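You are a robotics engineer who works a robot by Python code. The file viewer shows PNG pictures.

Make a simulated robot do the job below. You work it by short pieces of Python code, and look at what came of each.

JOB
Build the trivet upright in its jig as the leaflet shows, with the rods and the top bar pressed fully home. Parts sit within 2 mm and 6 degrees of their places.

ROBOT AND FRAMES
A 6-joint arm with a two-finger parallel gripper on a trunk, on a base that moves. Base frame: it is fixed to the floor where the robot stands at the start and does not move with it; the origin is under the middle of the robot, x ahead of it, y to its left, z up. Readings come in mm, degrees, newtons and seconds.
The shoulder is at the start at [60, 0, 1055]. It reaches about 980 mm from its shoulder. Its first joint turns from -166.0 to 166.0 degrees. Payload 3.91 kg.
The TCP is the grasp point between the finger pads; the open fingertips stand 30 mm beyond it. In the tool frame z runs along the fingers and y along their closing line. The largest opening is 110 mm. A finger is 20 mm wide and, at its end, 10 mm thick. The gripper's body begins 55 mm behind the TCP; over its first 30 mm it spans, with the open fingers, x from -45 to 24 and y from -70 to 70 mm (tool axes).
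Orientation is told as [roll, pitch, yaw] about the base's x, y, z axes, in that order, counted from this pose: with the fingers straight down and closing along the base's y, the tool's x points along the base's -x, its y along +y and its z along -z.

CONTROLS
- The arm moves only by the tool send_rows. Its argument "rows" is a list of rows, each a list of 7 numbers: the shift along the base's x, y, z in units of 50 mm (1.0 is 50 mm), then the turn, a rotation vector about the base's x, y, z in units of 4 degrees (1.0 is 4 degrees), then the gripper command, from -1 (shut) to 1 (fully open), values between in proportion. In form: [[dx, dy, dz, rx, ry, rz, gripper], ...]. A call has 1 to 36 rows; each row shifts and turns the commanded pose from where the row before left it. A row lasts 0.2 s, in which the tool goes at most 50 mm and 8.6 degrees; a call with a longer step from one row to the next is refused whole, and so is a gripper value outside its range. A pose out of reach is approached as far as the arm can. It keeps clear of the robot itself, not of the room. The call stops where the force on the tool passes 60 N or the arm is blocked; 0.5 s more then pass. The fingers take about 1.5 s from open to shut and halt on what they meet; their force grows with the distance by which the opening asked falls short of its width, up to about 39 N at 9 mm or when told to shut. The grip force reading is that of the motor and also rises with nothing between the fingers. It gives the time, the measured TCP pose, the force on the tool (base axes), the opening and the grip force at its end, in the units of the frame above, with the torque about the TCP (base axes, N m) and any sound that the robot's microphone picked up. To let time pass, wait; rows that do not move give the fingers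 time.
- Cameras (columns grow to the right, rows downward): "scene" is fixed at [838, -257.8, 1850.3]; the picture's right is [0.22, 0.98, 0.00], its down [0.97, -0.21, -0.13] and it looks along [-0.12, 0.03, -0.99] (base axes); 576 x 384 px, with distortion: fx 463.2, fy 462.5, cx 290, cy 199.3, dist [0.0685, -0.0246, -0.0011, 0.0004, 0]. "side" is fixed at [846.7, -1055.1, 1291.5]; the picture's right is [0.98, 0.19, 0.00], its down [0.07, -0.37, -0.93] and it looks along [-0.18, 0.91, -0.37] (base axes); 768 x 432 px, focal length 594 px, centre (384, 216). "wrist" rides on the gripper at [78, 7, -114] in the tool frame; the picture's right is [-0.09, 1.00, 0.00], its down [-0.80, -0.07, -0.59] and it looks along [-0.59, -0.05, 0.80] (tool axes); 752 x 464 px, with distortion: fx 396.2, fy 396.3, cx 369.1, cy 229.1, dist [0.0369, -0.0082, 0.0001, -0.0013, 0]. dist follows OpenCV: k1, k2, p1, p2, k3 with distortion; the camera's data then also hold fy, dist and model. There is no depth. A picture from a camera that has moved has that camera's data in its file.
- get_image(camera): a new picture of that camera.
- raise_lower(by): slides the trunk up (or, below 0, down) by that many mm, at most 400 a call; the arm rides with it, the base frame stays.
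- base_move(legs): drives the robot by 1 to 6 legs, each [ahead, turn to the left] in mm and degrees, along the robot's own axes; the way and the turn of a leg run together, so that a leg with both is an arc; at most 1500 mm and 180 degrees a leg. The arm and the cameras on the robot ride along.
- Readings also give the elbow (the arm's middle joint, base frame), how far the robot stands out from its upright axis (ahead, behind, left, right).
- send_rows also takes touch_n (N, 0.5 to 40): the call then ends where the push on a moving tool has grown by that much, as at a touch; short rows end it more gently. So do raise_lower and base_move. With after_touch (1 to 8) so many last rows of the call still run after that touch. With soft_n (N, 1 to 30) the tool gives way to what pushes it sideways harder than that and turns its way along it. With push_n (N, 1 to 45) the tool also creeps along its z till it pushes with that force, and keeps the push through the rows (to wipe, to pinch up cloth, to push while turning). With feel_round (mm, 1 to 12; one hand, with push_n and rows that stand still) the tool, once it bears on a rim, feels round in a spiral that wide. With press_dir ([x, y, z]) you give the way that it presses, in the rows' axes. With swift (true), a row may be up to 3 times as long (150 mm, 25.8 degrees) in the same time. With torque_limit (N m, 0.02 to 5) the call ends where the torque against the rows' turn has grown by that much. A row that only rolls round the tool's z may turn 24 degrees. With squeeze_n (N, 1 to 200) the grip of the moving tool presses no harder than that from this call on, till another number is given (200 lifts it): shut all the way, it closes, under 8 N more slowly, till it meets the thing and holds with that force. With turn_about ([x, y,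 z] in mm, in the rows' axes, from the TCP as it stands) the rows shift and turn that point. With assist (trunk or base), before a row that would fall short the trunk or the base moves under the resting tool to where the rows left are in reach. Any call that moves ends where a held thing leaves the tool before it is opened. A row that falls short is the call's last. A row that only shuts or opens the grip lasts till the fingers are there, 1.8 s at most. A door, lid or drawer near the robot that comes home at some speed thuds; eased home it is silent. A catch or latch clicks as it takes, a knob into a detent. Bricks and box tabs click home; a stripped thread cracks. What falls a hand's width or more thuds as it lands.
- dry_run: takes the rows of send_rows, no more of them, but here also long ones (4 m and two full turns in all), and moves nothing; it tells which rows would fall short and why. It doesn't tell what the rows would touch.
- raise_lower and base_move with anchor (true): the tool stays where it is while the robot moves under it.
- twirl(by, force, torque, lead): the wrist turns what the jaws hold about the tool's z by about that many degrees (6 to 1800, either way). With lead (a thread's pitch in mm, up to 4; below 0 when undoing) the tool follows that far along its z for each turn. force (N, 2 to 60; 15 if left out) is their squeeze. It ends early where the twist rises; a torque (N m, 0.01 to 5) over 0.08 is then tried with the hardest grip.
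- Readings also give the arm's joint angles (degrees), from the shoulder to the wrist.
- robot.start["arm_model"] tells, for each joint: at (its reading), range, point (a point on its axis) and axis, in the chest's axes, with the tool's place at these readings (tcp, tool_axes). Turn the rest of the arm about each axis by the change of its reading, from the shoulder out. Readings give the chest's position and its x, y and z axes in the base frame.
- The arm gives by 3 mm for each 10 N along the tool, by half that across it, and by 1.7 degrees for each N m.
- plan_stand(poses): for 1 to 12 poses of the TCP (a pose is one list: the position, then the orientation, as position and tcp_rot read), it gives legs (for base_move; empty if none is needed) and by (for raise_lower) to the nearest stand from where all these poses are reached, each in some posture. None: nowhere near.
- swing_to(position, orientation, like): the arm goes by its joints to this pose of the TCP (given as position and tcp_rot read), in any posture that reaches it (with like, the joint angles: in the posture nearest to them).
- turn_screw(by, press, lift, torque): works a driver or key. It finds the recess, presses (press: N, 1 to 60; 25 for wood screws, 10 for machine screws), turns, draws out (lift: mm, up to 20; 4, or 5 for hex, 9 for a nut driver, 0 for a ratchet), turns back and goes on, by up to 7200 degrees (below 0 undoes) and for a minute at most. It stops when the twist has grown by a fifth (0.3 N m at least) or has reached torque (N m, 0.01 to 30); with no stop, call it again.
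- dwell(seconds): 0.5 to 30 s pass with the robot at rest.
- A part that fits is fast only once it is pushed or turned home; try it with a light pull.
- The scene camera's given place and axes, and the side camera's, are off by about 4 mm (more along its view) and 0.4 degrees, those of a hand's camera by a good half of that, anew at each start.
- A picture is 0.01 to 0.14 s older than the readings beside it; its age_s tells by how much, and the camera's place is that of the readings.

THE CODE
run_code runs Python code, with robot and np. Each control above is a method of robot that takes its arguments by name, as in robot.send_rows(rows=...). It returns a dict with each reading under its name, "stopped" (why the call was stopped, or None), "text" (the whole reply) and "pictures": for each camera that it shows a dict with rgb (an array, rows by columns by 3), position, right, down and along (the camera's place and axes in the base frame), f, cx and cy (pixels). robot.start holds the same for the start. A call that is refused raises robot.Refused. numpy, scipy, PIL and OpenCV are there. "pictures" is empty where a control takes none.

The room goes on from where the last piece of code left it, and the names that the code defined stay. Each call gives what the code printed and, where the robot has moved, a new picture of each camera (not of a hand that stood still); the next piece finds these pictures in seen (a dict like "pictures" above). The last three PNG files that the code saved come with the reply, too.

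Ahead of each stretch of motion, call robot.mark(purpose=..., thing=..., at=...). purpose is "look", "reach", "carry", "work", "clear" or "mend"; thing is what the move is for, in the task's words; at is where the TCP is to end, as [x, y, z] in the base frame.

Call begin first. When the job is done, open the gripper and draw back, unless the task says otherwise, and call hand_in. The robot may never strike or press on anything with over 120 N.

Request:
begin()

```text
The code runs in /workdir/runs/start0.
t: 0.0
position: [365.8, -315.0, 1075.8]
tcp_rot: [0.0, 0.0, 0.1]
contact_force: [0.0, -0.2, 0.9]
torque: [0.03, 0.01, 0.02]
grip_width: 110.3
grip_force: 0.0
joint angles: [45.8, 9.7, 0.0, 112.0, 0.0, 58.3, -45.8]
elbow: [132.5, -74.0, 1445.8]
trunk travel left (down, up): [-480.0, 130.0]
robot x, y, heading: [0.0, -0.5, -0.1]
stands out: [423.0, 260.0, 263.0, 385.0]
chest position: [-0.1, -1.0, 1055.2]
chest axes: [[1.0, 0.0, -0.0001], [0.0, 1.0, 0.0], [0.0001, 0.0, 1.0]]
at 0 s; pictures: scene, wrist, side
```

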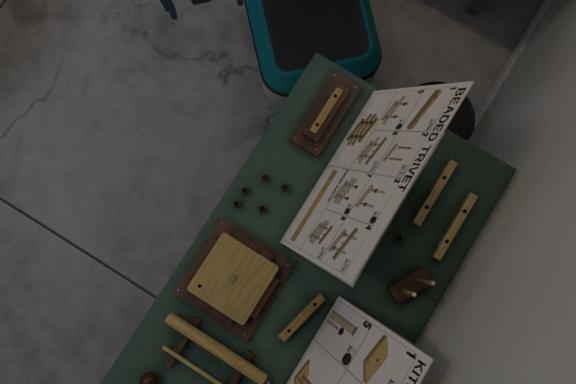

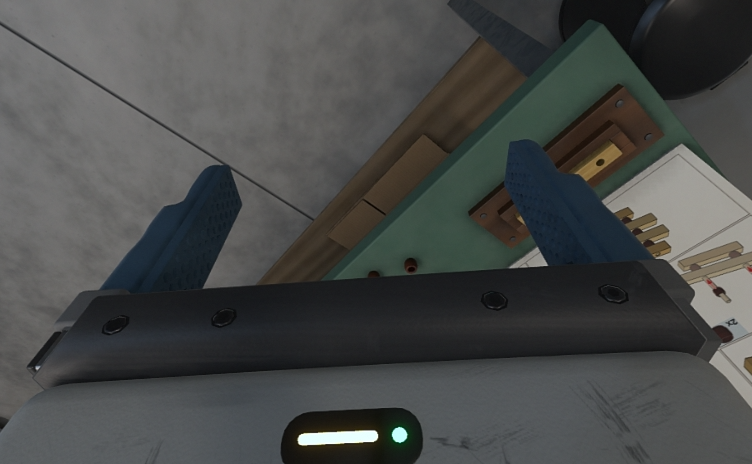

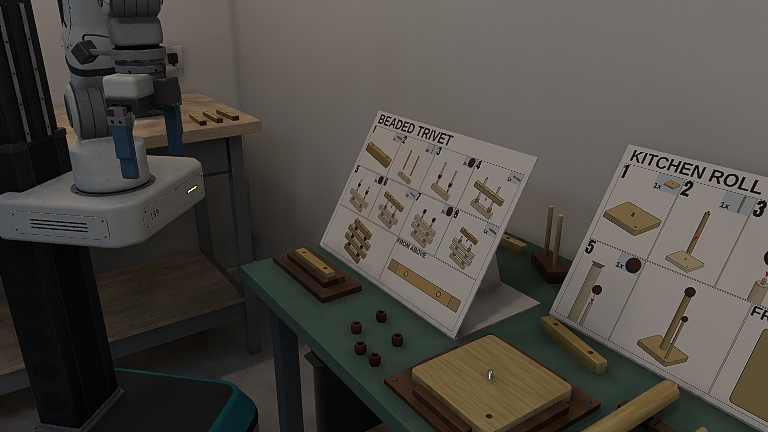

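```python
from PIL import Image
import cv2
print(robot.start.keys())
P=robot.start['pictures']
for k,v in P.items():
    print(k,{a:(b if a!='rgb' else b.shape) for a,b in v.items()})
def crop(img,x0,y0,x1,y1,s,name,gain=1.0):
    c=img[y0:y1,x0:x1].astype(float)*gain
    c=np.clip(c,0,255).astype(np.uint8)
    c=cv2.resize(c,None,fx=s,fy=s,interpolation=cv2.INTER_CUBIC)
    Image.fromarray(c).save(name)
crop(P['side']['rgb'],310,100,550,345,5,'a.png',1.5)
crop(P['scene']['rgb'],270,60,530,330,4,'b.png',2)
print(robot.start['arm_model'])
```

```text
dict_keys(['stopped', 'text', 't', 'position', 'tcp_rot', 'contact_force', 'torque', 'grip_width', 'grip_force', 'joint angles', 'elbow', 'trunk travel left (down, up)', 'robot x, y, heading', 'stands out', 'chest position', 'chest axes', 'pictures', 'arm_model'])
scene {'position': array([ 838. , -257.8, 1850.3]), 'right': array([0.2157, 0.9765, 0.    ]), 'down': array([ 0.9686, -0.2139, -0.1265]), 'along': array([-0.1235,  0.0273, -0.992 ]), 'f': 463.2, 'cx': 290.0, 'cy': 199.3, 'fy': 462.5, 'dist': array([ 0.0685, -0.0246, -0.0011,  0.0004,  0.    ]), 'model': 'radial', 'age_s': 0.062, 'rgb': (384, 576, 3)}
wrist {'position': array([ 287.5, -308. , 1190.7]), 'right': array([ 8.790e-02,  9.961e-01, -6.000e-04]), 'down': array([ 0.8009, -0.0704,  0.5948]), 'along': array([ 0.5924, -0.0527, -0.8039]), 'f': 396.2, 'cx': 369.1, 'cy': 229.1, 'fy': 396.3, 'dist': array([ 0.0369, -0.0082,  0.0001, -0.0013,  0.    ]), 'model': 'radial', 'age_s': 0.037, 'rgb': (464, 752, 3)}
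side {'position': array([  846.7, -1055.1,  1291.5]), 'right': array([0.9815, 0.1915, 0.    ]), 'down': array([ 0.0713, -0.3651, -0.9282]), 'along': array([-0.1778,  0.911 , -0.372 ]), 'f': 593.5, 'cx': 384.0, 'cy': 216.0, 'age_s': 0.068, 'rgb': (432, 768, 3)}
{'at': [45.83, 9.68, 0.0, 112.04, -0.01, 58.28, -45.84], 'range': [[-164.0, 164.0], [-84.0, 118.0], [0.0, 0.0], [2.0, 147.0], [-164.0, 164.0], [-115.0, 115.0], [-172.0, 172.0]], 'point': [[59.9, 0.0, -159.8], [59.9, 0.0, 0.2], [74.0, -14.5, 118.4], [132.8, -75.0, 388.1], [216.8, -161.5, 358.0], [365.9, -315.0, 225.7], [365.9, -315.0, 155.7]], 'axis': [[0.0001, 0.0, -1.0], [0.7173, 0.6967, 0.0], [0.0, 0.0, 0.0], [0.7173, 0.6967, 0.0], [0.5927, -0.6102, -0.5257], [0.7173, 0.6968, 0.0], [0.0, -0.0001, -1.0]], 'slides': [False, False, False, False, False, False, False], 'tcp': [365.9, -315.0, 20.7], 'tool_axes': [[-1.0, -0.0001, 0.0], [-0.0001, 1.0, -0.0001], [0.0, -0.0001, -1.0]]}
at 0 s; pictures: a.png, b.png
```

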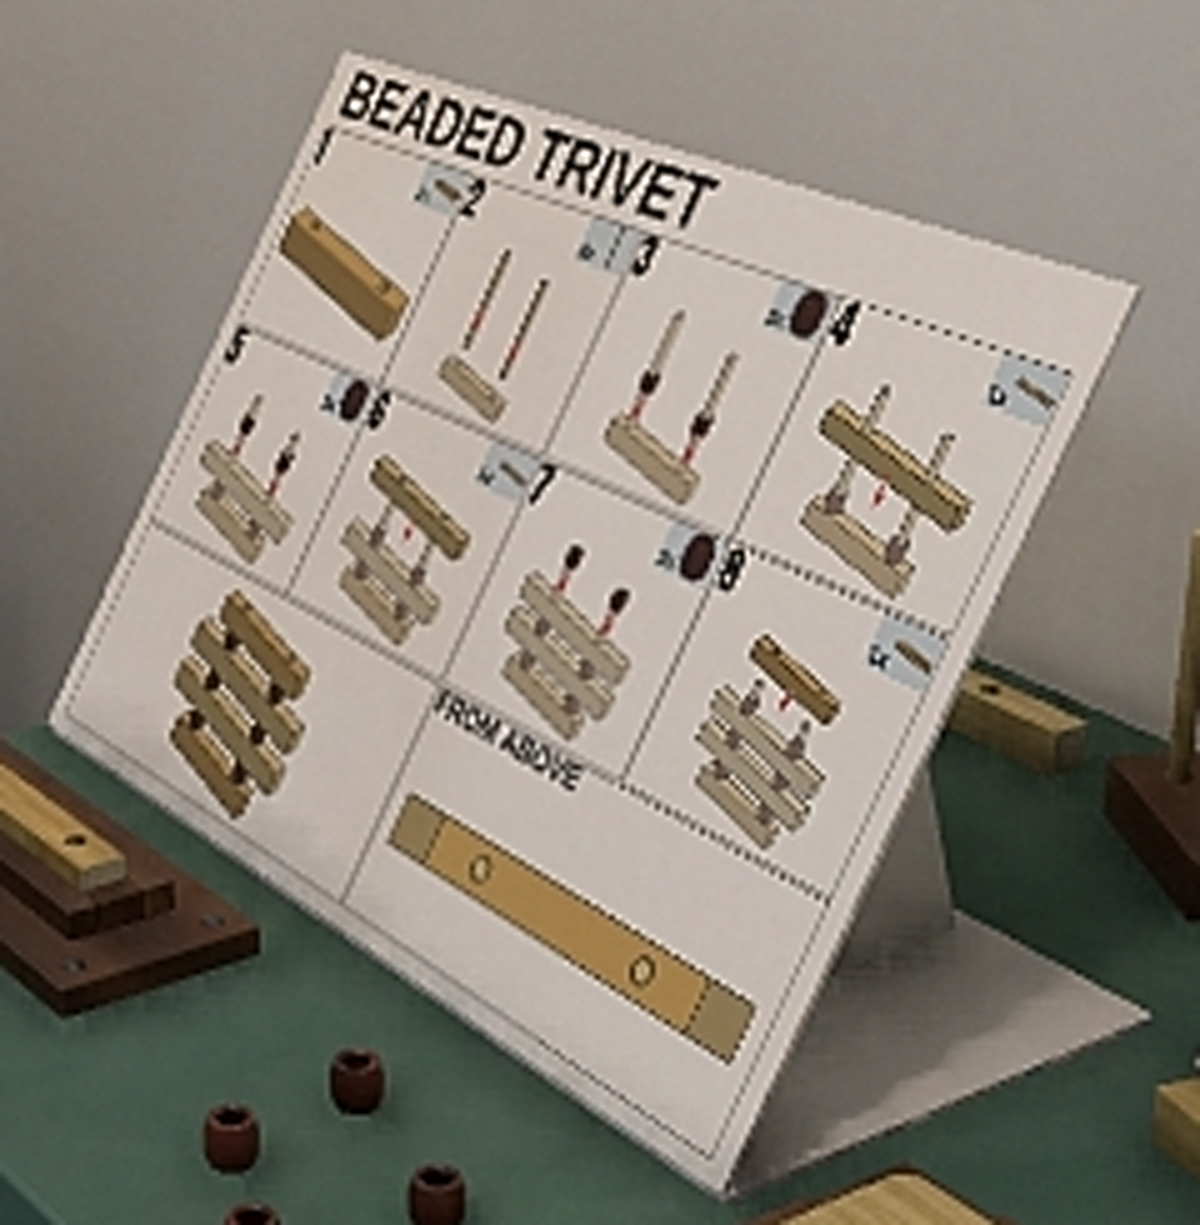

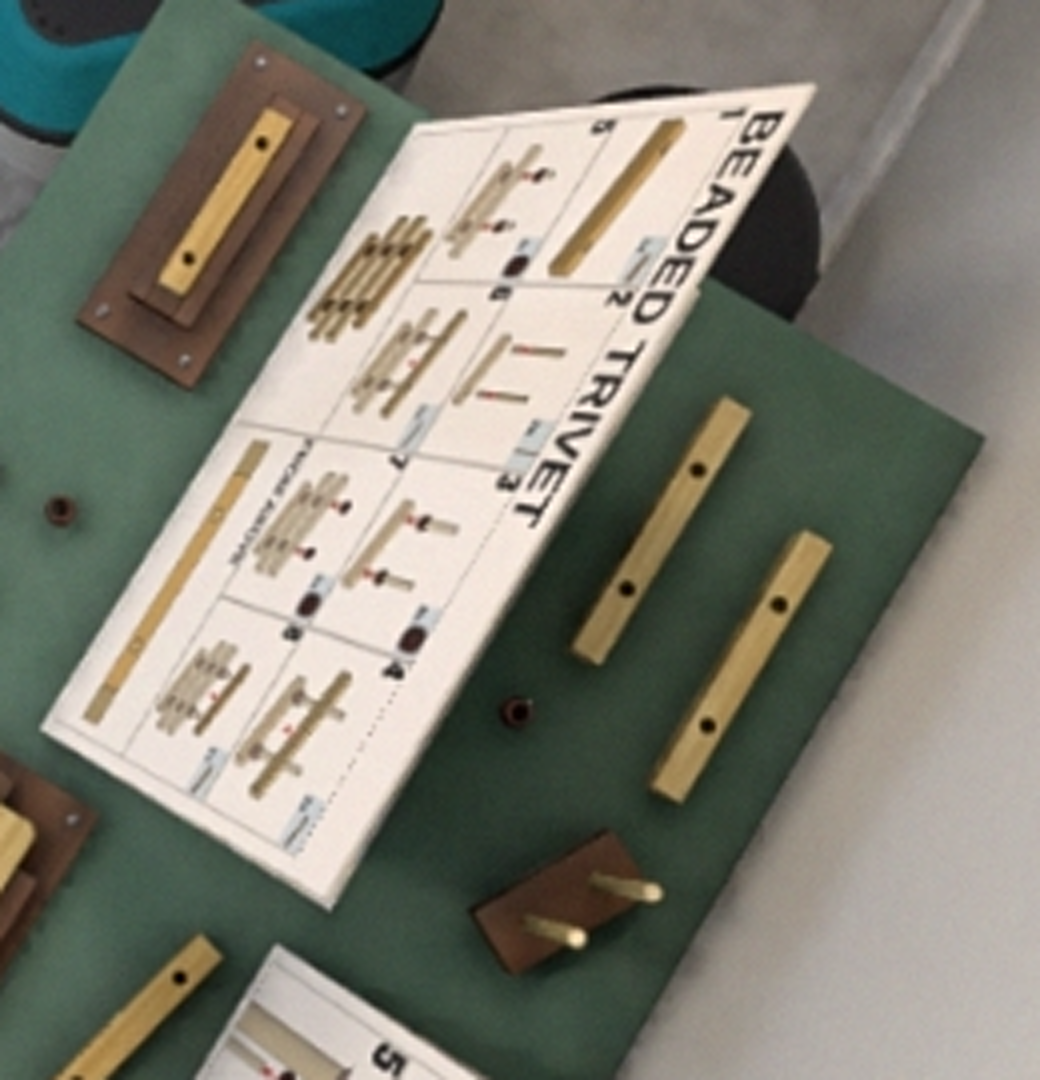

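```python
def getpic(cam):
    r=robot.get_image(camera=cam)
    return r['pictures'][cam]
def avg(cam,n=8):
    ps=[getpic(cam) for i in range(n)]
    p=dict(ps[-1]); p['f32']=np.mean([q['rgb'].astype(np.float32) for q in ps],0)
    p['rgb']=np.clip(p['f32']+.5,0,255).astype(np.uint8)
    return p
S0=avg('scene',10); D0=avg('side',10); W0=avg('wrist',4)
def Kmat(p): return np.array([[p['f'],0,p['cx']],[0,p.get('fy',p['f']),p['cy']],[0,0,1.]])
def Rcam(p):
    R=np.array([p['right'],p['down'],p['along']],float).T
    u,s,vt=np.linalg.svd(R); return u@vt
def ray(p,u,v):
    d=np.array(p.get('dist',np.zeros(5)),float)
    n=cv2.undistortPoints(np.array([[[u,v]]],float),Kmat(p),d)[0,0]
    r=Rcam(p)@np.array([n[0],n[1],1.]); return np.array(p['position'],float),r/np.linalg.norm(r)
def onz(p,u,v,z):
    o,r=ray(p,u,v); return o+r*(z-o[2])/r[2]
def proj(p,X):
    X=np.atleast_2d(np.array(X,float)); c=(X-p['position'])@Rcam(p)
    d=np.array(p.get('dist',np.zeros(5)),float)
    uv,_=cv2.projectPoints(c,np.zeros(3),np.zeros(3),Kmat(p),d); return uv[:,0,:].squeeze()
def tri(*obs):
    A=np.zeros((3,3));b=np.zeros(3);rs=[]
    for p,u,v in obs:
        o,r=ray(p,u,v);M=np.eye(3)-np.outer(r,r);A+=M;b+=M@o;rs.append((o,M))
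    X=np.linalg.solve(A,b); return X,[round(float(np.linalg.norm(M@(X-o))),1) for o,M in rs]
from PIL import ImageDraw
def zoom(p,x0,y0,x1,y1,s,name,gain=1.0,step=10,pts=None,gamma=1.0):
    img=p['f32'] if 'f32' in p else p['rgb'].astype(np.float32)
    x0,y0,x1,y1=[int(a) for a in (x0,y0,x1,y1)]
    x0=max(x0,0);y0=max(y0,0);x1=min(x1,img.shape[1]);y1=min(y1,img.shape[0])
    c=img[y0:y1,x0:x1]*gain
    c=cv2.resize(c,None,fx=s,fy=s,interpolation=cv2.INTER_CUBIC)
    c=255*(np.clip(c,0,255)/255)**gamma
    im=Image.fromarray(np.clip(c,0,255).astype(np.uint8)); d=ImageDraw.Draw(im)
    for x in range((x0//step+1)*step,x1,step):
        X=(x-x0+.5)*s; d.line([X,0,X,8],fill=(255,255,0)); d.text((X+2,8),str(x),fill=(255,255,0))
    for y in range((y0//step+1)*step,y1,step):
        Y=(y-y0+.5)*s; d.line([0,Y,8,Y],fill=(255,255,0)); d.text((10,Y-5),str(y),fill=(255,255,0))
    if pts is not None:
        for (u,v) in np.atleast_2d(pts):
            X=(u-x0+.5)*s;Y=(v-y0+.5)*s; d.ellipse([X-1.5,Y-1.5,X+1.5,Y+1.5],fill=(255,0,0))
    im.save(name)
zoom(D0,260,230,420,380,7,'a.png',2)
zoom(D0,480,190,640,390,6,'b.png',2)
zoom(S0,200,40,530,384,3,'c.png',2.2,step=20)
```

```text
at 0 s; pictures: a.png, b.png, c.png
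```

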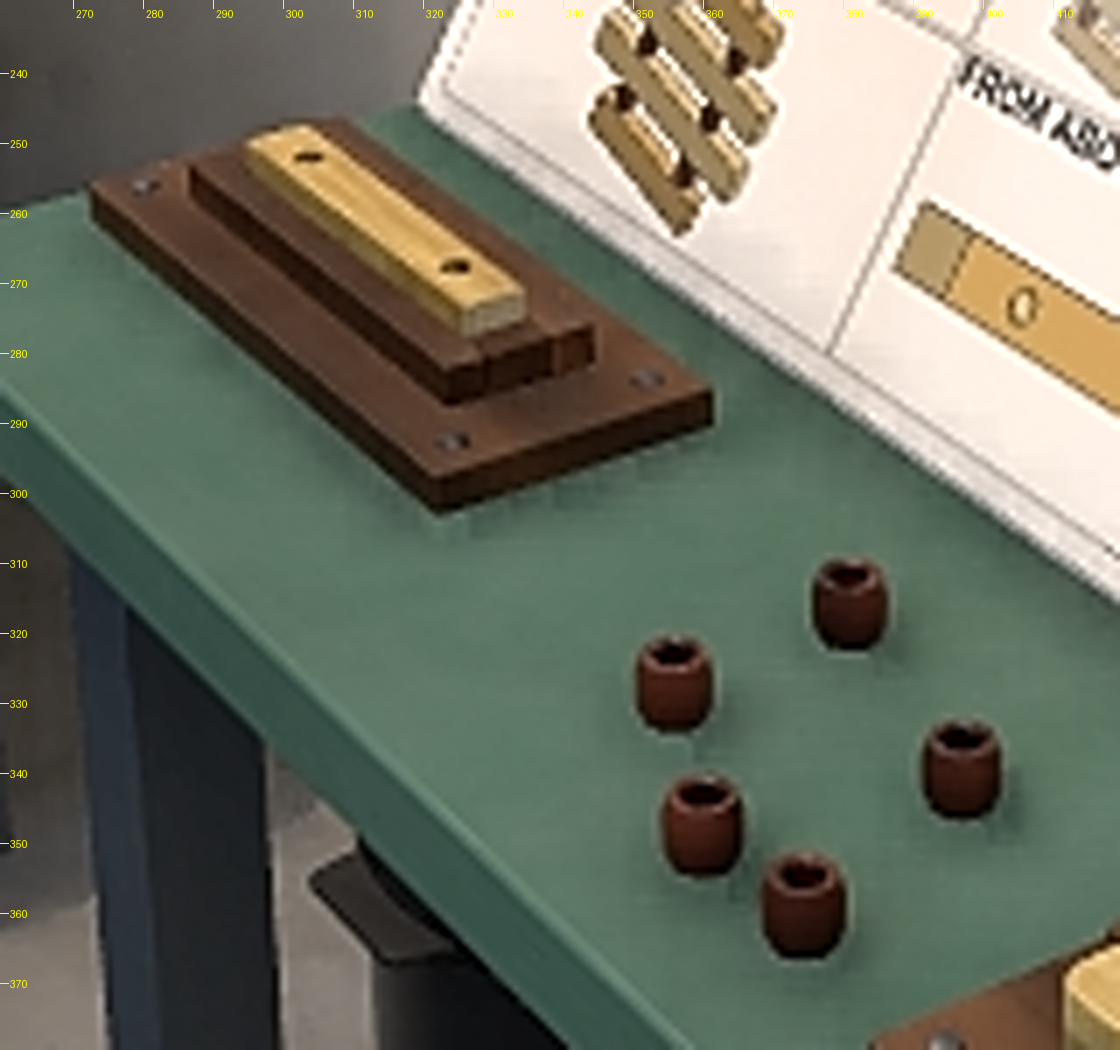

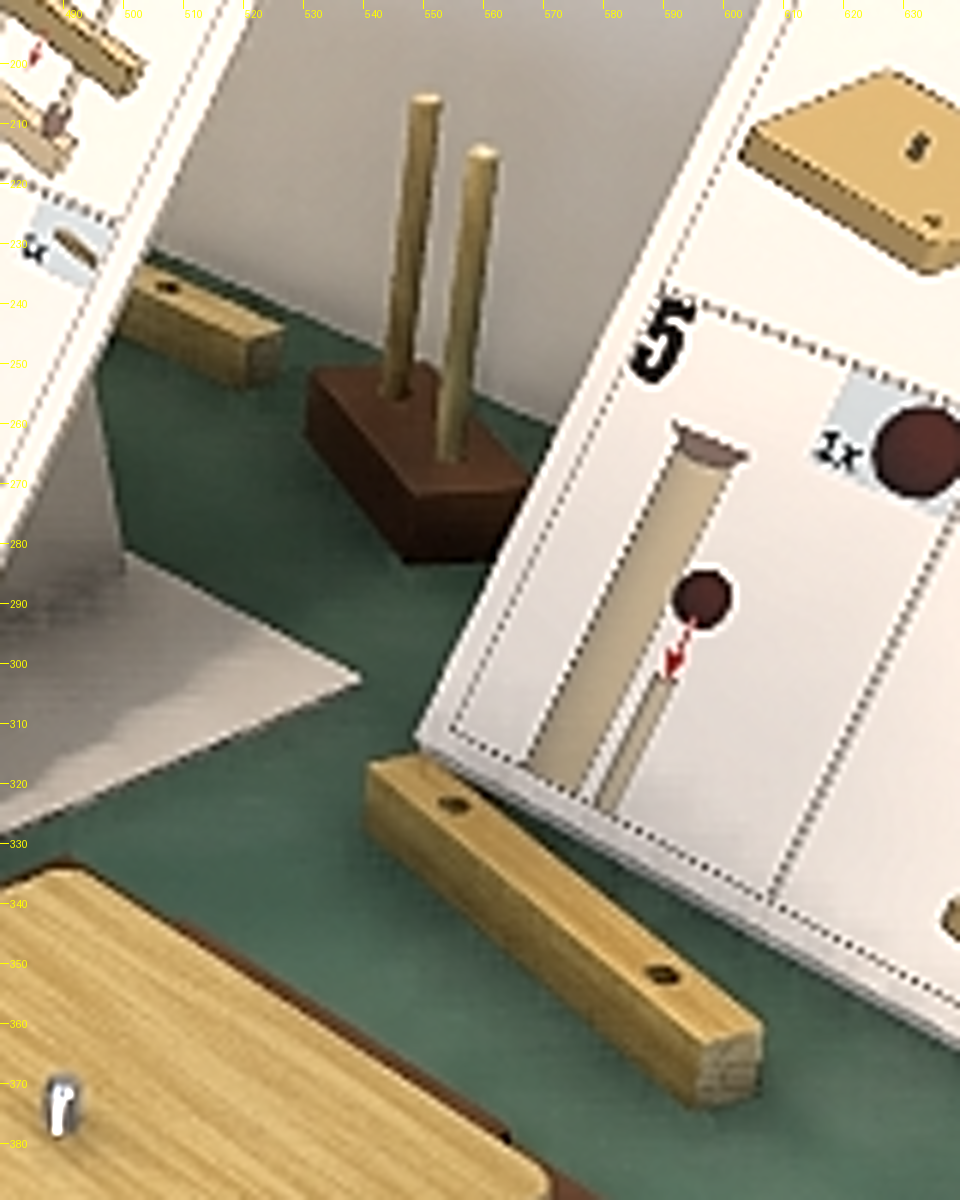

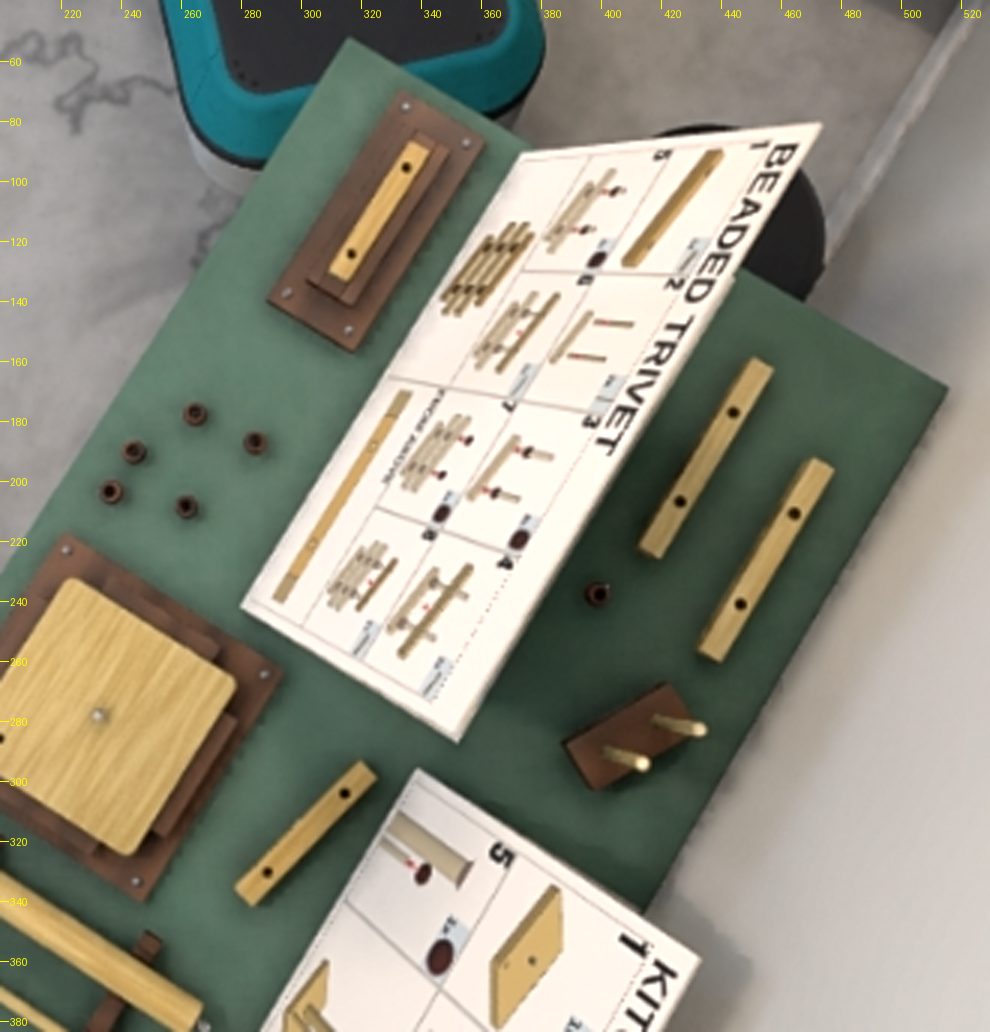

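```python
def cen(p,u,v,r=3,dark=True):
    img=(p['f32'] if 'f32' in p else p['rgb'].astype(np.float32)).mean(2)
    for it in range(3):
        x0,y0=int(round(u)),int(round(v))
        ys,xs=np.mgrid[y0-r:y0+r+1,x0-r:x0+r+1]
        c=img[ys,xs]; m=(xs-u)**2+(ys-v)**2<=(r+.3)**2
        if dark:
            w=np.clip((np.percentile(c[m],75)*0.75+c[m].min()*0.25)-c,0,None)*m
        else:
            w=np.clip(c-(np.percentile(c[m],25)*0.5+c[m].max()*0.5),0,None)*m
        u,v=(w*xs).sum()/w.sum(),(w*ys).sum()/w.sum()
    return float(u),float(v)
np.set_printoptions(precision=1,suppress=True)
def sc(X,Y): return (200+X/3-.5,40+Y/3-.5)
def sa(X,Y): return (260+X/7-.5,230+Y/7-.5)
def sb(X,Y): return (480+X/6-.5,190+Y/6-.5)
pts={}
for n,a,b in [('jh1',sc(406,167),sa(309,156)),('jh2',sc(351,254),sa(455,266)),('th1',sc(344,793),sb(454,804)),('th2',sc(267,872),sb(662,974)),('L2h2',sc(740,604),sb(168,288))]:
    a=cen(S0,*a,2);b=cen(D0,*b,2)
    X,e=tri((S0,*a),(D0,*b));pts[n]=X;print(n,a,b,X,e)
for n,a,b in [('r1',sc(700,729),sb(427,99)),('r2',sc(642,763),sb(483,150)),('b1',sc(195,413),sa(674,651)),('b2',sc(255,441),sa(850,574)),('b3',sc(134,451),sa(703,792)),('b4',sc(186,506),sa(962,737)),('b5',sc(111,491),sa(803,872)),
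  ('screw',sc(287,293),sa(452,441)),('screw',sc(349,331),sa(647,378)),('screw',sc(405,106),sa(144,186)),
  ('leafTL',sc(821,123),(379,110.5)),('leafTR',sc(458,742),(537.5,157)),('leafBR',sc(242,606),(455,338)),('leafBL',sc(520,153),(320,244)),('l2TL',sc(701,959),(628,145)),('l2BL',sc(417,768),sb(416,740)),('tablecorner',sc(349,38),(240,266))]:
    X,e=tri((S0,*a),(D0,*b));pts[n]=X;print(n,np.array(a),np.array(b),X,e)
```

```text
jh1 (334.90686940924274, 95.40521682950587) (303.5886996816359, 252.00001464223897) [495.  -73.6 804.9] [3.2, 3.2]
jh2 (316.6910389111772, 124.18083107596193) (324.76155495974643, 267.6191426973375) [ 553.3 -130.3  805.3] [3.6, 3.6]
th1 (314.4283098608086, 304.03001640251637) (555.6697308187187, 323.65832317770526) [ 952.3 -226.7  794. ] [4.0, 4.0]
th2 (288.7370454321173, 330.2581288167122) (590.3016549273382, 352.11501285304394) [ 995.4 -295.   793.8] [4.2, 4.2]
L2h2 (446.44929291977957, 240.99087599629343) (507.61439323352107, 237.440512830276) [879.   95.2 794. ] [3.6, 3.6]
r1 [432.8 282.5] [550.7 206. ] [949.5  11.7 899.7] [3.4, 3.4]
r2 [413.5 293.8] [560.  214.5] [962.9 -31.9 900.8] [3.3, 3.3]
b1 [264.5 177.2] [355.8 322.5] [ 645.9 -274.8  789.4] [3.4, 3.4]
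b2 [284.5 186.5] [380.9 311.5] [ 677.7 -234.2  789.1] [3.8, 3.8]
b3 [244.2 189.8] [359.9 342.6] [ 664.8 -327.   788.9] [3.4, 3.4]
b4 [261.5 208.2] [396.9 334.8] [ 715.3 -296.8  789.5] [3.4, 3.4]
b5 [236.5 203.2] [374.2 354.1] [ 691.4 -350.6  788.4] [3.4, 3.4]
screw [295.2 137.2] [324.1 292.5] [ 567.2 -184.2  785.1] [3.4, 3.4]
screw [315.8 149.8] [351.9 283.5] [ 607.2 -143.6  785.2] [3.2, 3.2]
screw [334.5  74.8] [280.1 256.1] [439.9 -59.5 784.9] [4.2, 4.2]
leafTL [473.2  80.5] [379.  110.5] [ 601.2  132.4 1039.8] [3.3, 3.3]
leafTR [352.2 286.8] [537.5 157. ] [ 908.3 -164.2 1041.5] [0.1, 0.1]
leafBR [280.2 241.5] [455 338] [ 800.3 -271.5  778.1] [4.7, 4.7]
leafBL [372.8  90.5] [320 244] [496.3  21.7 779.5] [4.7, 4.7]
l2TL [433.2 359.2] [628 145] [1053.8  -60.6 1040. ] [2.0, 2.0]
l2BL [338.5 295.5] [548.8 312.8] [ 947.1 -168.7  778.4] [3.9, 3.9]
tablecorner [315.8  52.2] [240 266] [368.  -88.3 770.2] [3.3, 3.3]
at 0 s; pictures: none, as the robot has not moved
```

```python
zoom(S0,0,0,576,384,2,'a.png',2.2,step=50,gamma=.8)
zoom(D0,0,0,400,432,3,'b.png',2,step=50,gamma=.8)
zoom(W0,250,0,752,330,2.5,'c.png',1.5,step=50,gamma=.8)
U=np.array([np.cos(np.radians(-44)),np.sin(np.radians(-44)),0]);Wd=np.array([-U[1],U[0],0]);O=np.array([368,-88,0.])
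def uw(X): return np.array([(X-O)@U,(X-O)@Wd,X[2]])
for n,X in pts.items(): print(n,uw(X))
for n,a,z in [('L1h1',sc(733,411),794),('L1h2',sc(680,501),794),('L2h1',sc(794,513),794),('L2h2',sc(740,604),794),('b6',sc(598,594),789),('backcorner',sc(948,388),772),('L1e1',sc(763,363),794),('L1e2',sc(651,553),794),('te1',sc(368,768),794),('te2',sc(243,897),794),('edge',sc(0,570),772)]:
    X=onz(S0,*a,z);pts[n]=X;print(n,X,uw(X))
print('foot',uw(onz(D0,*sb(361,679),774)),uw(onz(D0,*sb(125,572),774)))
for z in (300,400,500,600): print(z,onz(S0,437,120,z),uw(onz(S0,437,120,z)),uw(onz(W0,655,15,z)))
```

```text
jh1 [ 81.4  98.5 804.9]
jh2 [162.7  98.3 805.3]
th1 [516.6 306.1 794. ]
th2 [595.  286.9 793.8]
L2h2 [240.3 486.7 794. ]
r1 [349.1 475.6 899.7]
r2 [388.9 453.6 900.8]
b1 [329.6  58.6 789.4]
b2 [324.3 109.9 789.1]
b3 [379.5  34.2 788.9]
b4 [394.9  91.  789.5]
b5 [415.1  35.7 788.4]
screw [ 31.9  70.4 784.9]
leafTL [  14.7  320.5 1039.8]
leafTR [ 441.6  320.5 1041.5]
leafBR [438.4 168.3 778.1]
leafBL [ 16.1 168.1 779.5]
l2TL [ 474.3  496.1 1040. ]
l2BL [472.6 344.2 778.4]
tablecorner [  0.2  -0.2 770.2]
L1h1 [731.2 127.4 794. ] [111.6 407.2 794. ]
L1h2 [789.7  70.9 794. ] [193.  407.3 794. ]
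L2h1 [817.  151.8 794. ] [156.4 484.4 794. ]
L2h2 [874.9  94.7 794. ] [237.7 483.5 794. ]
b6 [845.1  -5.7 789. ] [286.  390.6 789. ]
backcorner [747.3 300.4 772. ] [  3.1 542.9 772. ]
L1e1 [699.9 159.  794. ] [ 67.1 408.3 794. ]
L1e2 [823.5  39.7 794. ] [238.9 408.3 794. ]
te1 [ 933.8 -205.4  794. ] [488.6 308.6 794. ]
te2 [1004.3 -316.   794. ] [616.1 278.  794. ]
edge [ 727.6 -448.6  772. ] [509.1  -9.6 772. ]
foot [439.1 366.6 774. ] [354.7 357.3 774. ]
300 [486.3 334.4 300. ] [-208.3  386.   300. ] [-153.7  308.2  300. ]
400 [509.  296.2 400. ] [-165.4  374.3  400. ] [-125.8  249.5  400. ]
500 [531.7 258.  500. ] [-122.6  362.6  500. ] [-97.9 190.9 500. ]
600 [554.4 219.8 600. ] [-79.7 350.9 600. ] [-70.  132.2 600. ]
at 0 s; pictures: a.png, b.png, c.png
```

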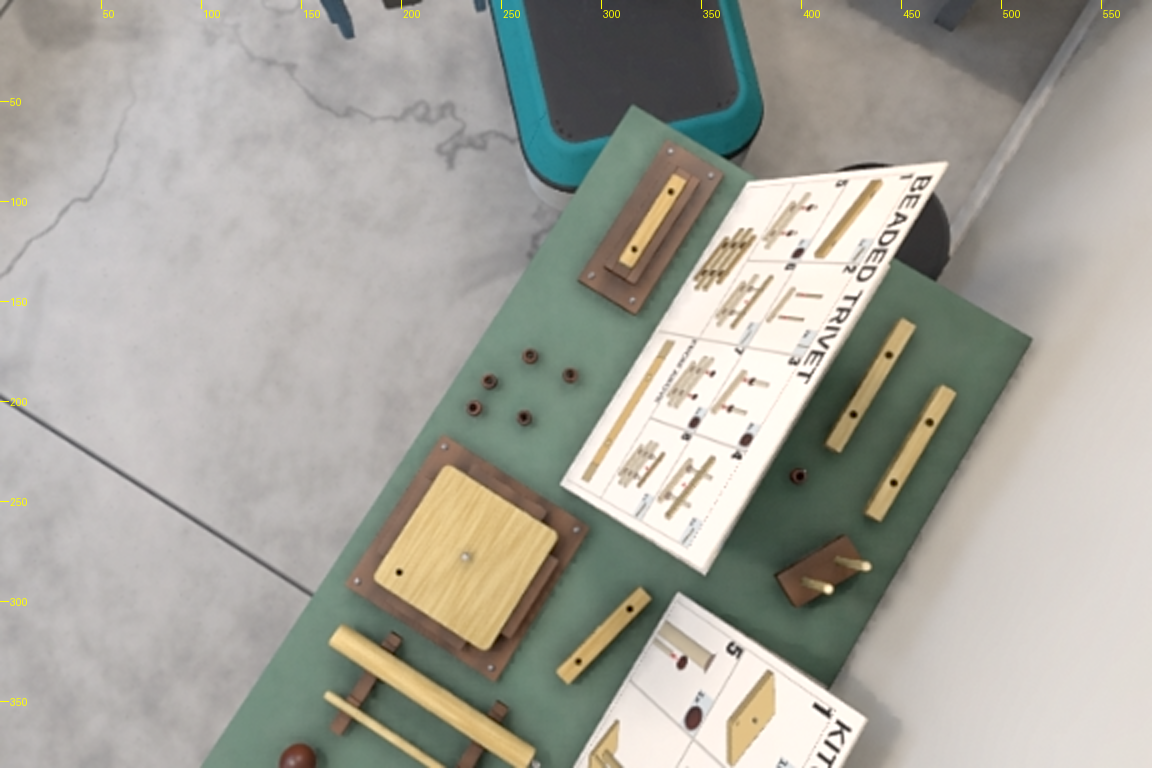

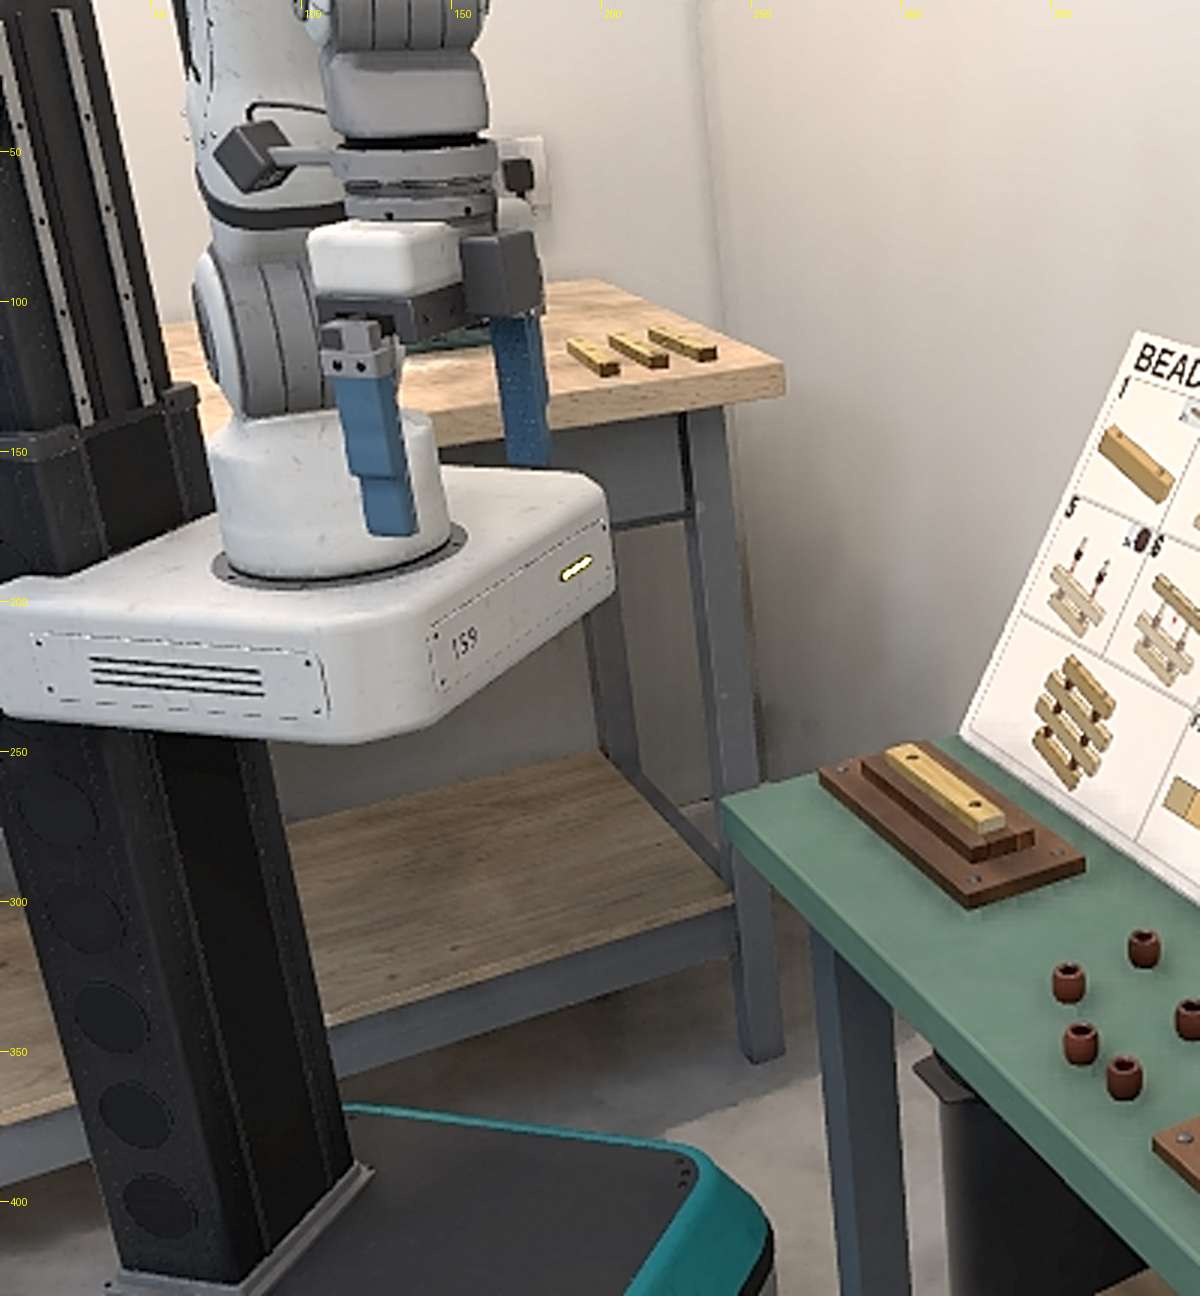

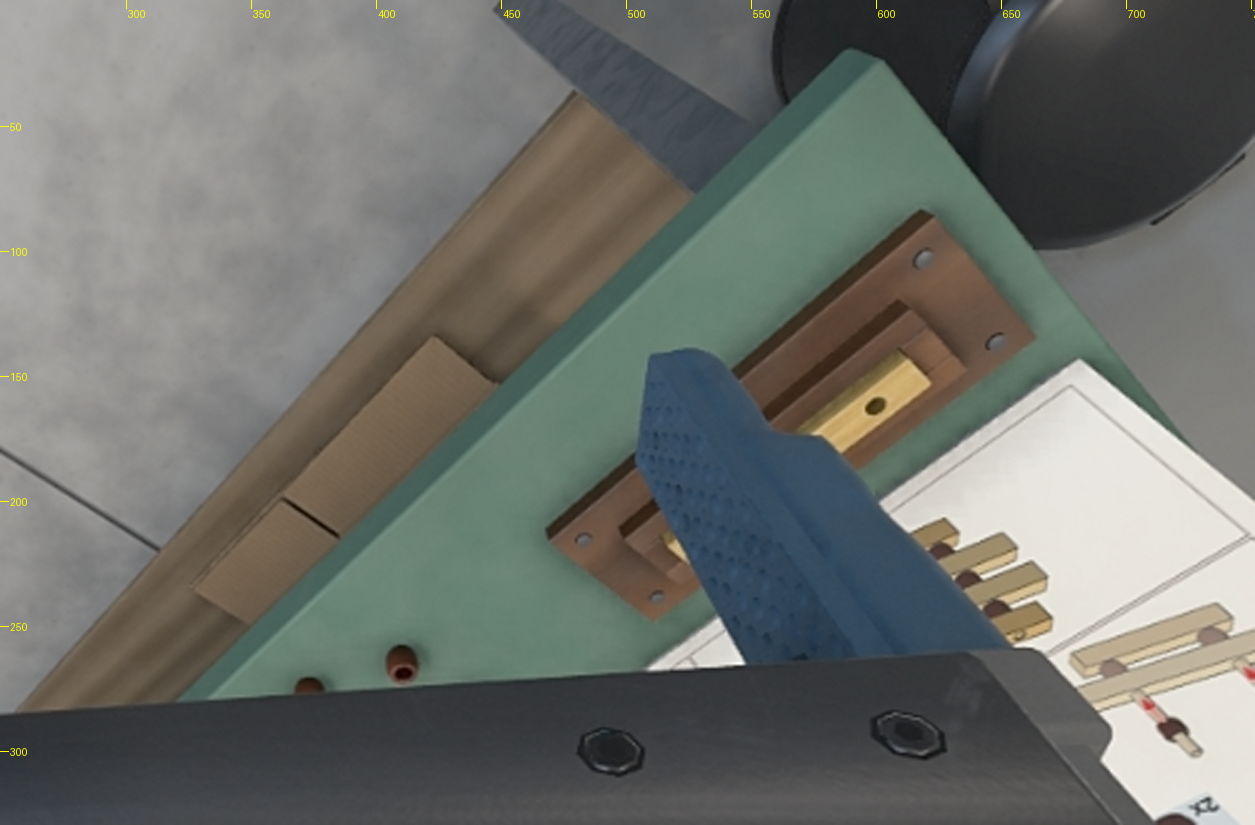

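```python
def wc(X,Y): return (250+X/2.5-.5,Y/2.5-.5)
def s3(X,Y): return (X/3-.5,Y/3-.5)
print('leg foot',uw(onz(W0,*wc(493,10),0)),uw(onz(W0,*wc(505,0),0)))
# leg edges in side picture: vertical planes
for n,a in [('leg left',s3(812,930)),('leg mid',s3(835,950)),('leg right',s3(893,1010))]:
    print(n,[uw(onz(D0,*a,z)) for z in (720,690,660,630)])
for z in (100,150,200,250,300): print('shelf',uw(onz(W0,*wc(575,90),z)),uw(onz(W0,*wc(15,710),z)),'box',uw(onz(W0,*wc(285,478),z+100)))
print('corner wrist',uw(onz(W0,*wc(884,60),772)),uw(onz(W0,*wc(215,697),772)))
for z in (100,200,300):
    print(z,[onz(S0,x/2,y/2,z)[:2] for x,y in [(492,0),(520,160),(545,205),(575,192),(763,110),(745,150),(745,0)]])
print('bench leg',onz(S0,472,15,0),onz(D0,*s3(755,1065),0))
print('wall foot',uw(onz(S0,520,45,0)),uw(onz(S0,490,95,0)))
print('chest',[onz(D0,*s3(x,y),895) for x,y in [(600,480),(390,610),(0,590)]])
print('jig hole wrist',uw(onz(W0,*cen(W0,*wc(875,405),4),803)),tri((W0,*cen(W0,*wc(875,405),4)),(S0,334.9,95.4)),tri((W0,*cen(W0,*wc(875,405),4)),(D0,303.6,252.0)))
zoom(D0,400,100,768,432,3,'a.png',1.8,step=50,gamma=.8)
```

```text
leg foot [83.4 36.7  0. ] [69.3 39.9  0. ]
leg left [array([109.,  13., 720.]), array([ 61.4,  32.7, 690. ]), array([ 13.8,  52.5, 660. ]), array([-33.8,  72.2, 630. ])]
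leg mid [array([138.6,  14.4, 720. ]), array([ 92.5,  34.2, 690. ]), array([ 46.5,  54.1, 660. ]), array([  0.4,  73.9, 630. ])]
leg right [array([217.2,  13.3, 720. ]), array([175.2,  33. , 690. ]), array([133.3,  52.8, 660. ]), array([ 91.3,  72.5, 630. ])]
shelf [ 81.6 129.3 100. ] [1193.3  119.2  100. ] box [567.7 146.5 200. ]
shelf [ 82.2 113.6 150. ] [1143.   103.9  150. ] box [543.8 128.3 250. ]
shelf [ 82.8  97.8 200. ] [1092.6   88.6  200. ] box [520.  110.1 300. ]
shelf [ 83.5  82.1 250. ] [1042.3   73.3  250. ] box [496.1  91.9 350. ]
shelf [ 84.1  66.3 300. ] [991.9  58.  300. ] box [472.2  73.7 400. ]
corner wrist [ 11.2   0.4 772. ] [435.3  -1.7 772. ]
100 [array([-198.6, -208.1]), array([ 134.1, -222.7]), array([ 233.3, -194.1]), array([ 220.3, -131.4]), array([139. , 264.6]), array([210.2, 211.5]), array([-89. , 282.2])]
200 [array([-139.3, -211. ]), array([ 174.3, -224.7]), array([ 267.8, -197.8]), array([ 255.6, -138.6]), array([179. , 234.7]), array([246.1, 184.7]), array([-36. , 251.4])]
300 [array([ -80.1, -213.8]), array([ 214.5, -226.7]), array([ 302.4, -201.4]), array([ 290.9, -145.8]), array([218.9, 204.9]), array([282. , 157.9]), array([ 17. , 220.5])]
bench leg [ 16.1 698.3   0. ] [ 11.2 662.8   0. ]
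wall foot [-785.2  552.    -0. ] [-538.   551.9    0. ]
chest [array([162.2, 183.7, 895. ]), array([ 169.5, -110.7,  895. ]), array([-102.1, -125.9,  895. ])]
jig hole wrist [ 93.4 101.9 803. ] (array([497.8, -81. , 815.1]), [5.5, 5.5]) (array([502. , -83.7, 809.6]), [0.3, 0.3])
at 0 s; pictures: a.png
```

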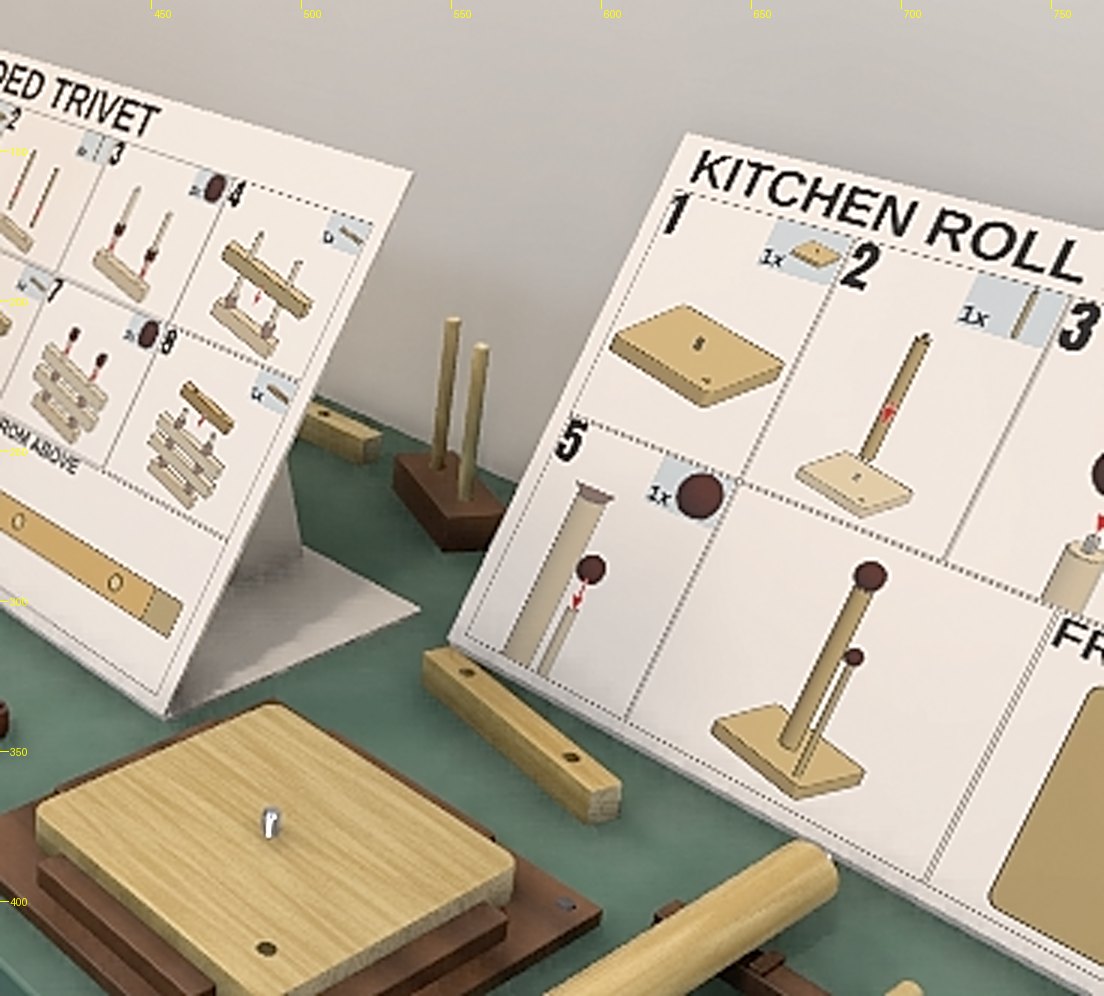

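```python
def B(u,w,z): return O+U*u+Wd*w+np.array([0,0,z])
robot.mark(purpose='reach',thing='rods (drive to the front of the table)',at=B(545,91,1205).round().tolist())
r=robot.raise_lower(by=128); print(r['text'])
r=robot.base_move(legs=[[0,-70.5],[427,0],[244,116.5]]); print(r['text'])
last=r
print(uw(np.array(r['robot x, y, heading'])),uw(np.array(r['position'])))
```

```text
t: 2.2
position: [365.3, -314.2, 1203.8]
tcp_rot: [0.0, 0.0, 0.1]
contact_force: [0.3, -0.1, 0.3]
torque: [-0.01, -0.01, -0.01]
grip_width: 110.3
grip_force: 0.1
joint angles: [45.8, 9.7, 0.0, 112.0, 0.0, 58.3, -45.8]
elbow: [132.7, -75.3, 1571.7]
trunk travel left (down, up): [-608.0, 2.0]
robot x, y, heading: [0.0, -0.5, -0.1]
stands out: [424.0, 260.0, 263.0, 385.0]
chest position: [-0.1, 0.0, 1182.8]
chest axes: [[1.0, 0.0, 0.0], [0.0, 1.0, -0.0001], [0.0, 0.0001, 1.0]]
t: 14.1
position: [836.2, -385.9, 1203.5]
tcp_rot: [-0.1, -0.1, 49.1]
contact_force: [-0.3, 0.7, 0.0]
torque: [-0.01, -0.01, -0.01]
grip_width: 110.3
grip_force: 0.1
joint angles: [45.7, 9.5, 0.0, 112.2, -0.1, 58.2, -45.7]
elbow: [501.7, -404.7, 1572.7]
trunk travel left (down, up): [-608.0, 2.0]
robot x, y, heading: [358.3, -457.2, 49.0]
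stands out: [423.0, 260.0, 263.0, 384.0]
chest position: [359.3, -458.6, 1183.7]
chest axes: [[0.6535, 0.7569, 0.0002], [-0.7569, 0.6535, -0.0001], [-0.0003, -0.0001, 1.0]]
cut short: leg 3
[ 249.5 -272.3   49. ] [ 543.7  110.9 1203.5]
at 14 s; pictures: scene, wrist, side
```

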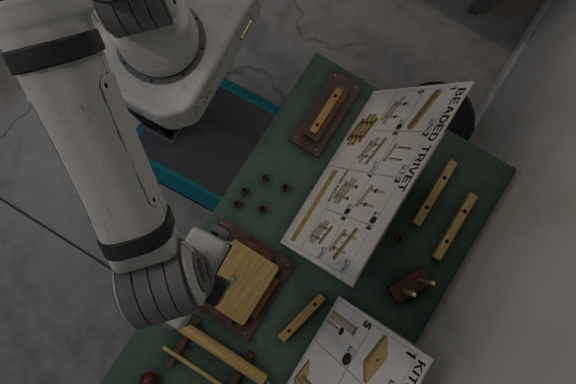

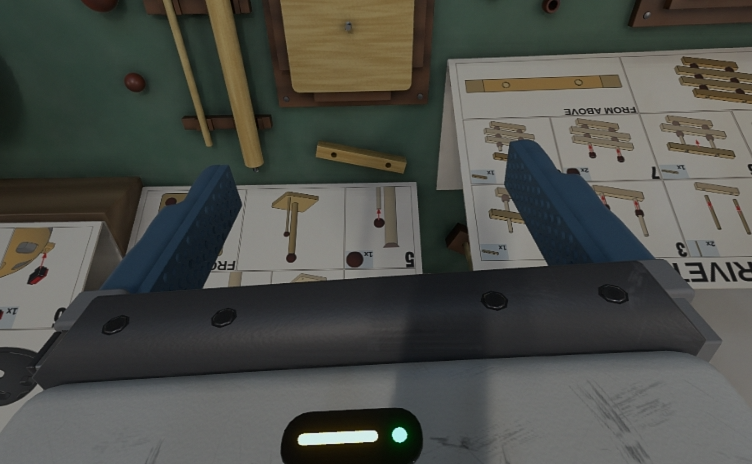

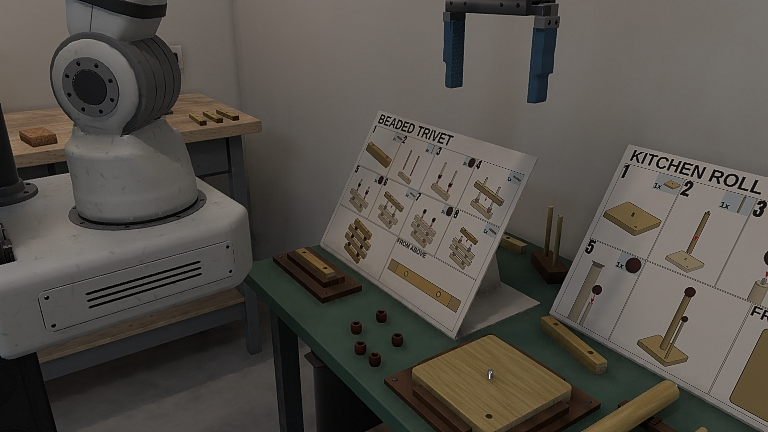

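```python
print(last['stopped'], last.keys())
W1=avg('wrist',4); S1=avg('scene',4); D1=avg('side',4)
r=robot.get_image(camera='wrist'); print(r.keys()); print(r['text'])
for i in range(3):
    p=getpic('wrist'); print(p['position'],p['right']*1000,p['along']*1000)
zoom(W1,260,0,752,290,2.5,'a.png',1.8,step=20)
for n,a,b in [('th1',(388,162),(555.67,323.66)),('th2',(333,154),(590.3,352.1))]:
    a=cen(W1,*a,3); X,e=tri((W1,*a),(D0,*b)); print(n,a,X,uw(X),e)
X,e=tri((W1,447.5,59),(D0,455,338));print(uw(X),e)
```

```text
None dict_keys(['stopped', 'text', 't', 'position', 'tcp_rot', 'contact_force', 'torque', 'grip_width', 'grip_force', 'joint angles', 'elbow', 'trunk travel left (down, up)', 'robot x, y, heading', 'stands out', 'chest position', 'chest axes', 'cut short', 'pictures'])
dict_keys(['stopped', 'text', 'taken', 'pictures'])
taken
[ 780.4 -440.1 1319.6] [-697.   717.    -0.6] [ 426.3  413.7 -804.3]
[ 780.4 -440.1 1319.6] [-697.   717.    -0.6] [ 426.3  413.7 -804.3]
[ 780.4 -440.1 1319.6] [-697.   717.    -0.6] [ 426.3  413.7 -804.3]
th1 (387.74477173711017, 164.6083099364998) [ 954.7 -233.7  798.2] [523.2 302.7 798.2] [0.7, 0.7]
th2 (333.3114855811286, 154.2669993990938) [ 997.7 -301.4  798.1] [601.2 283.9 798.1] [0.6, 0.6]
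[446.8 164.9 783.3] [1.5, 1.5]
at 14 s; pictures: a.png
```

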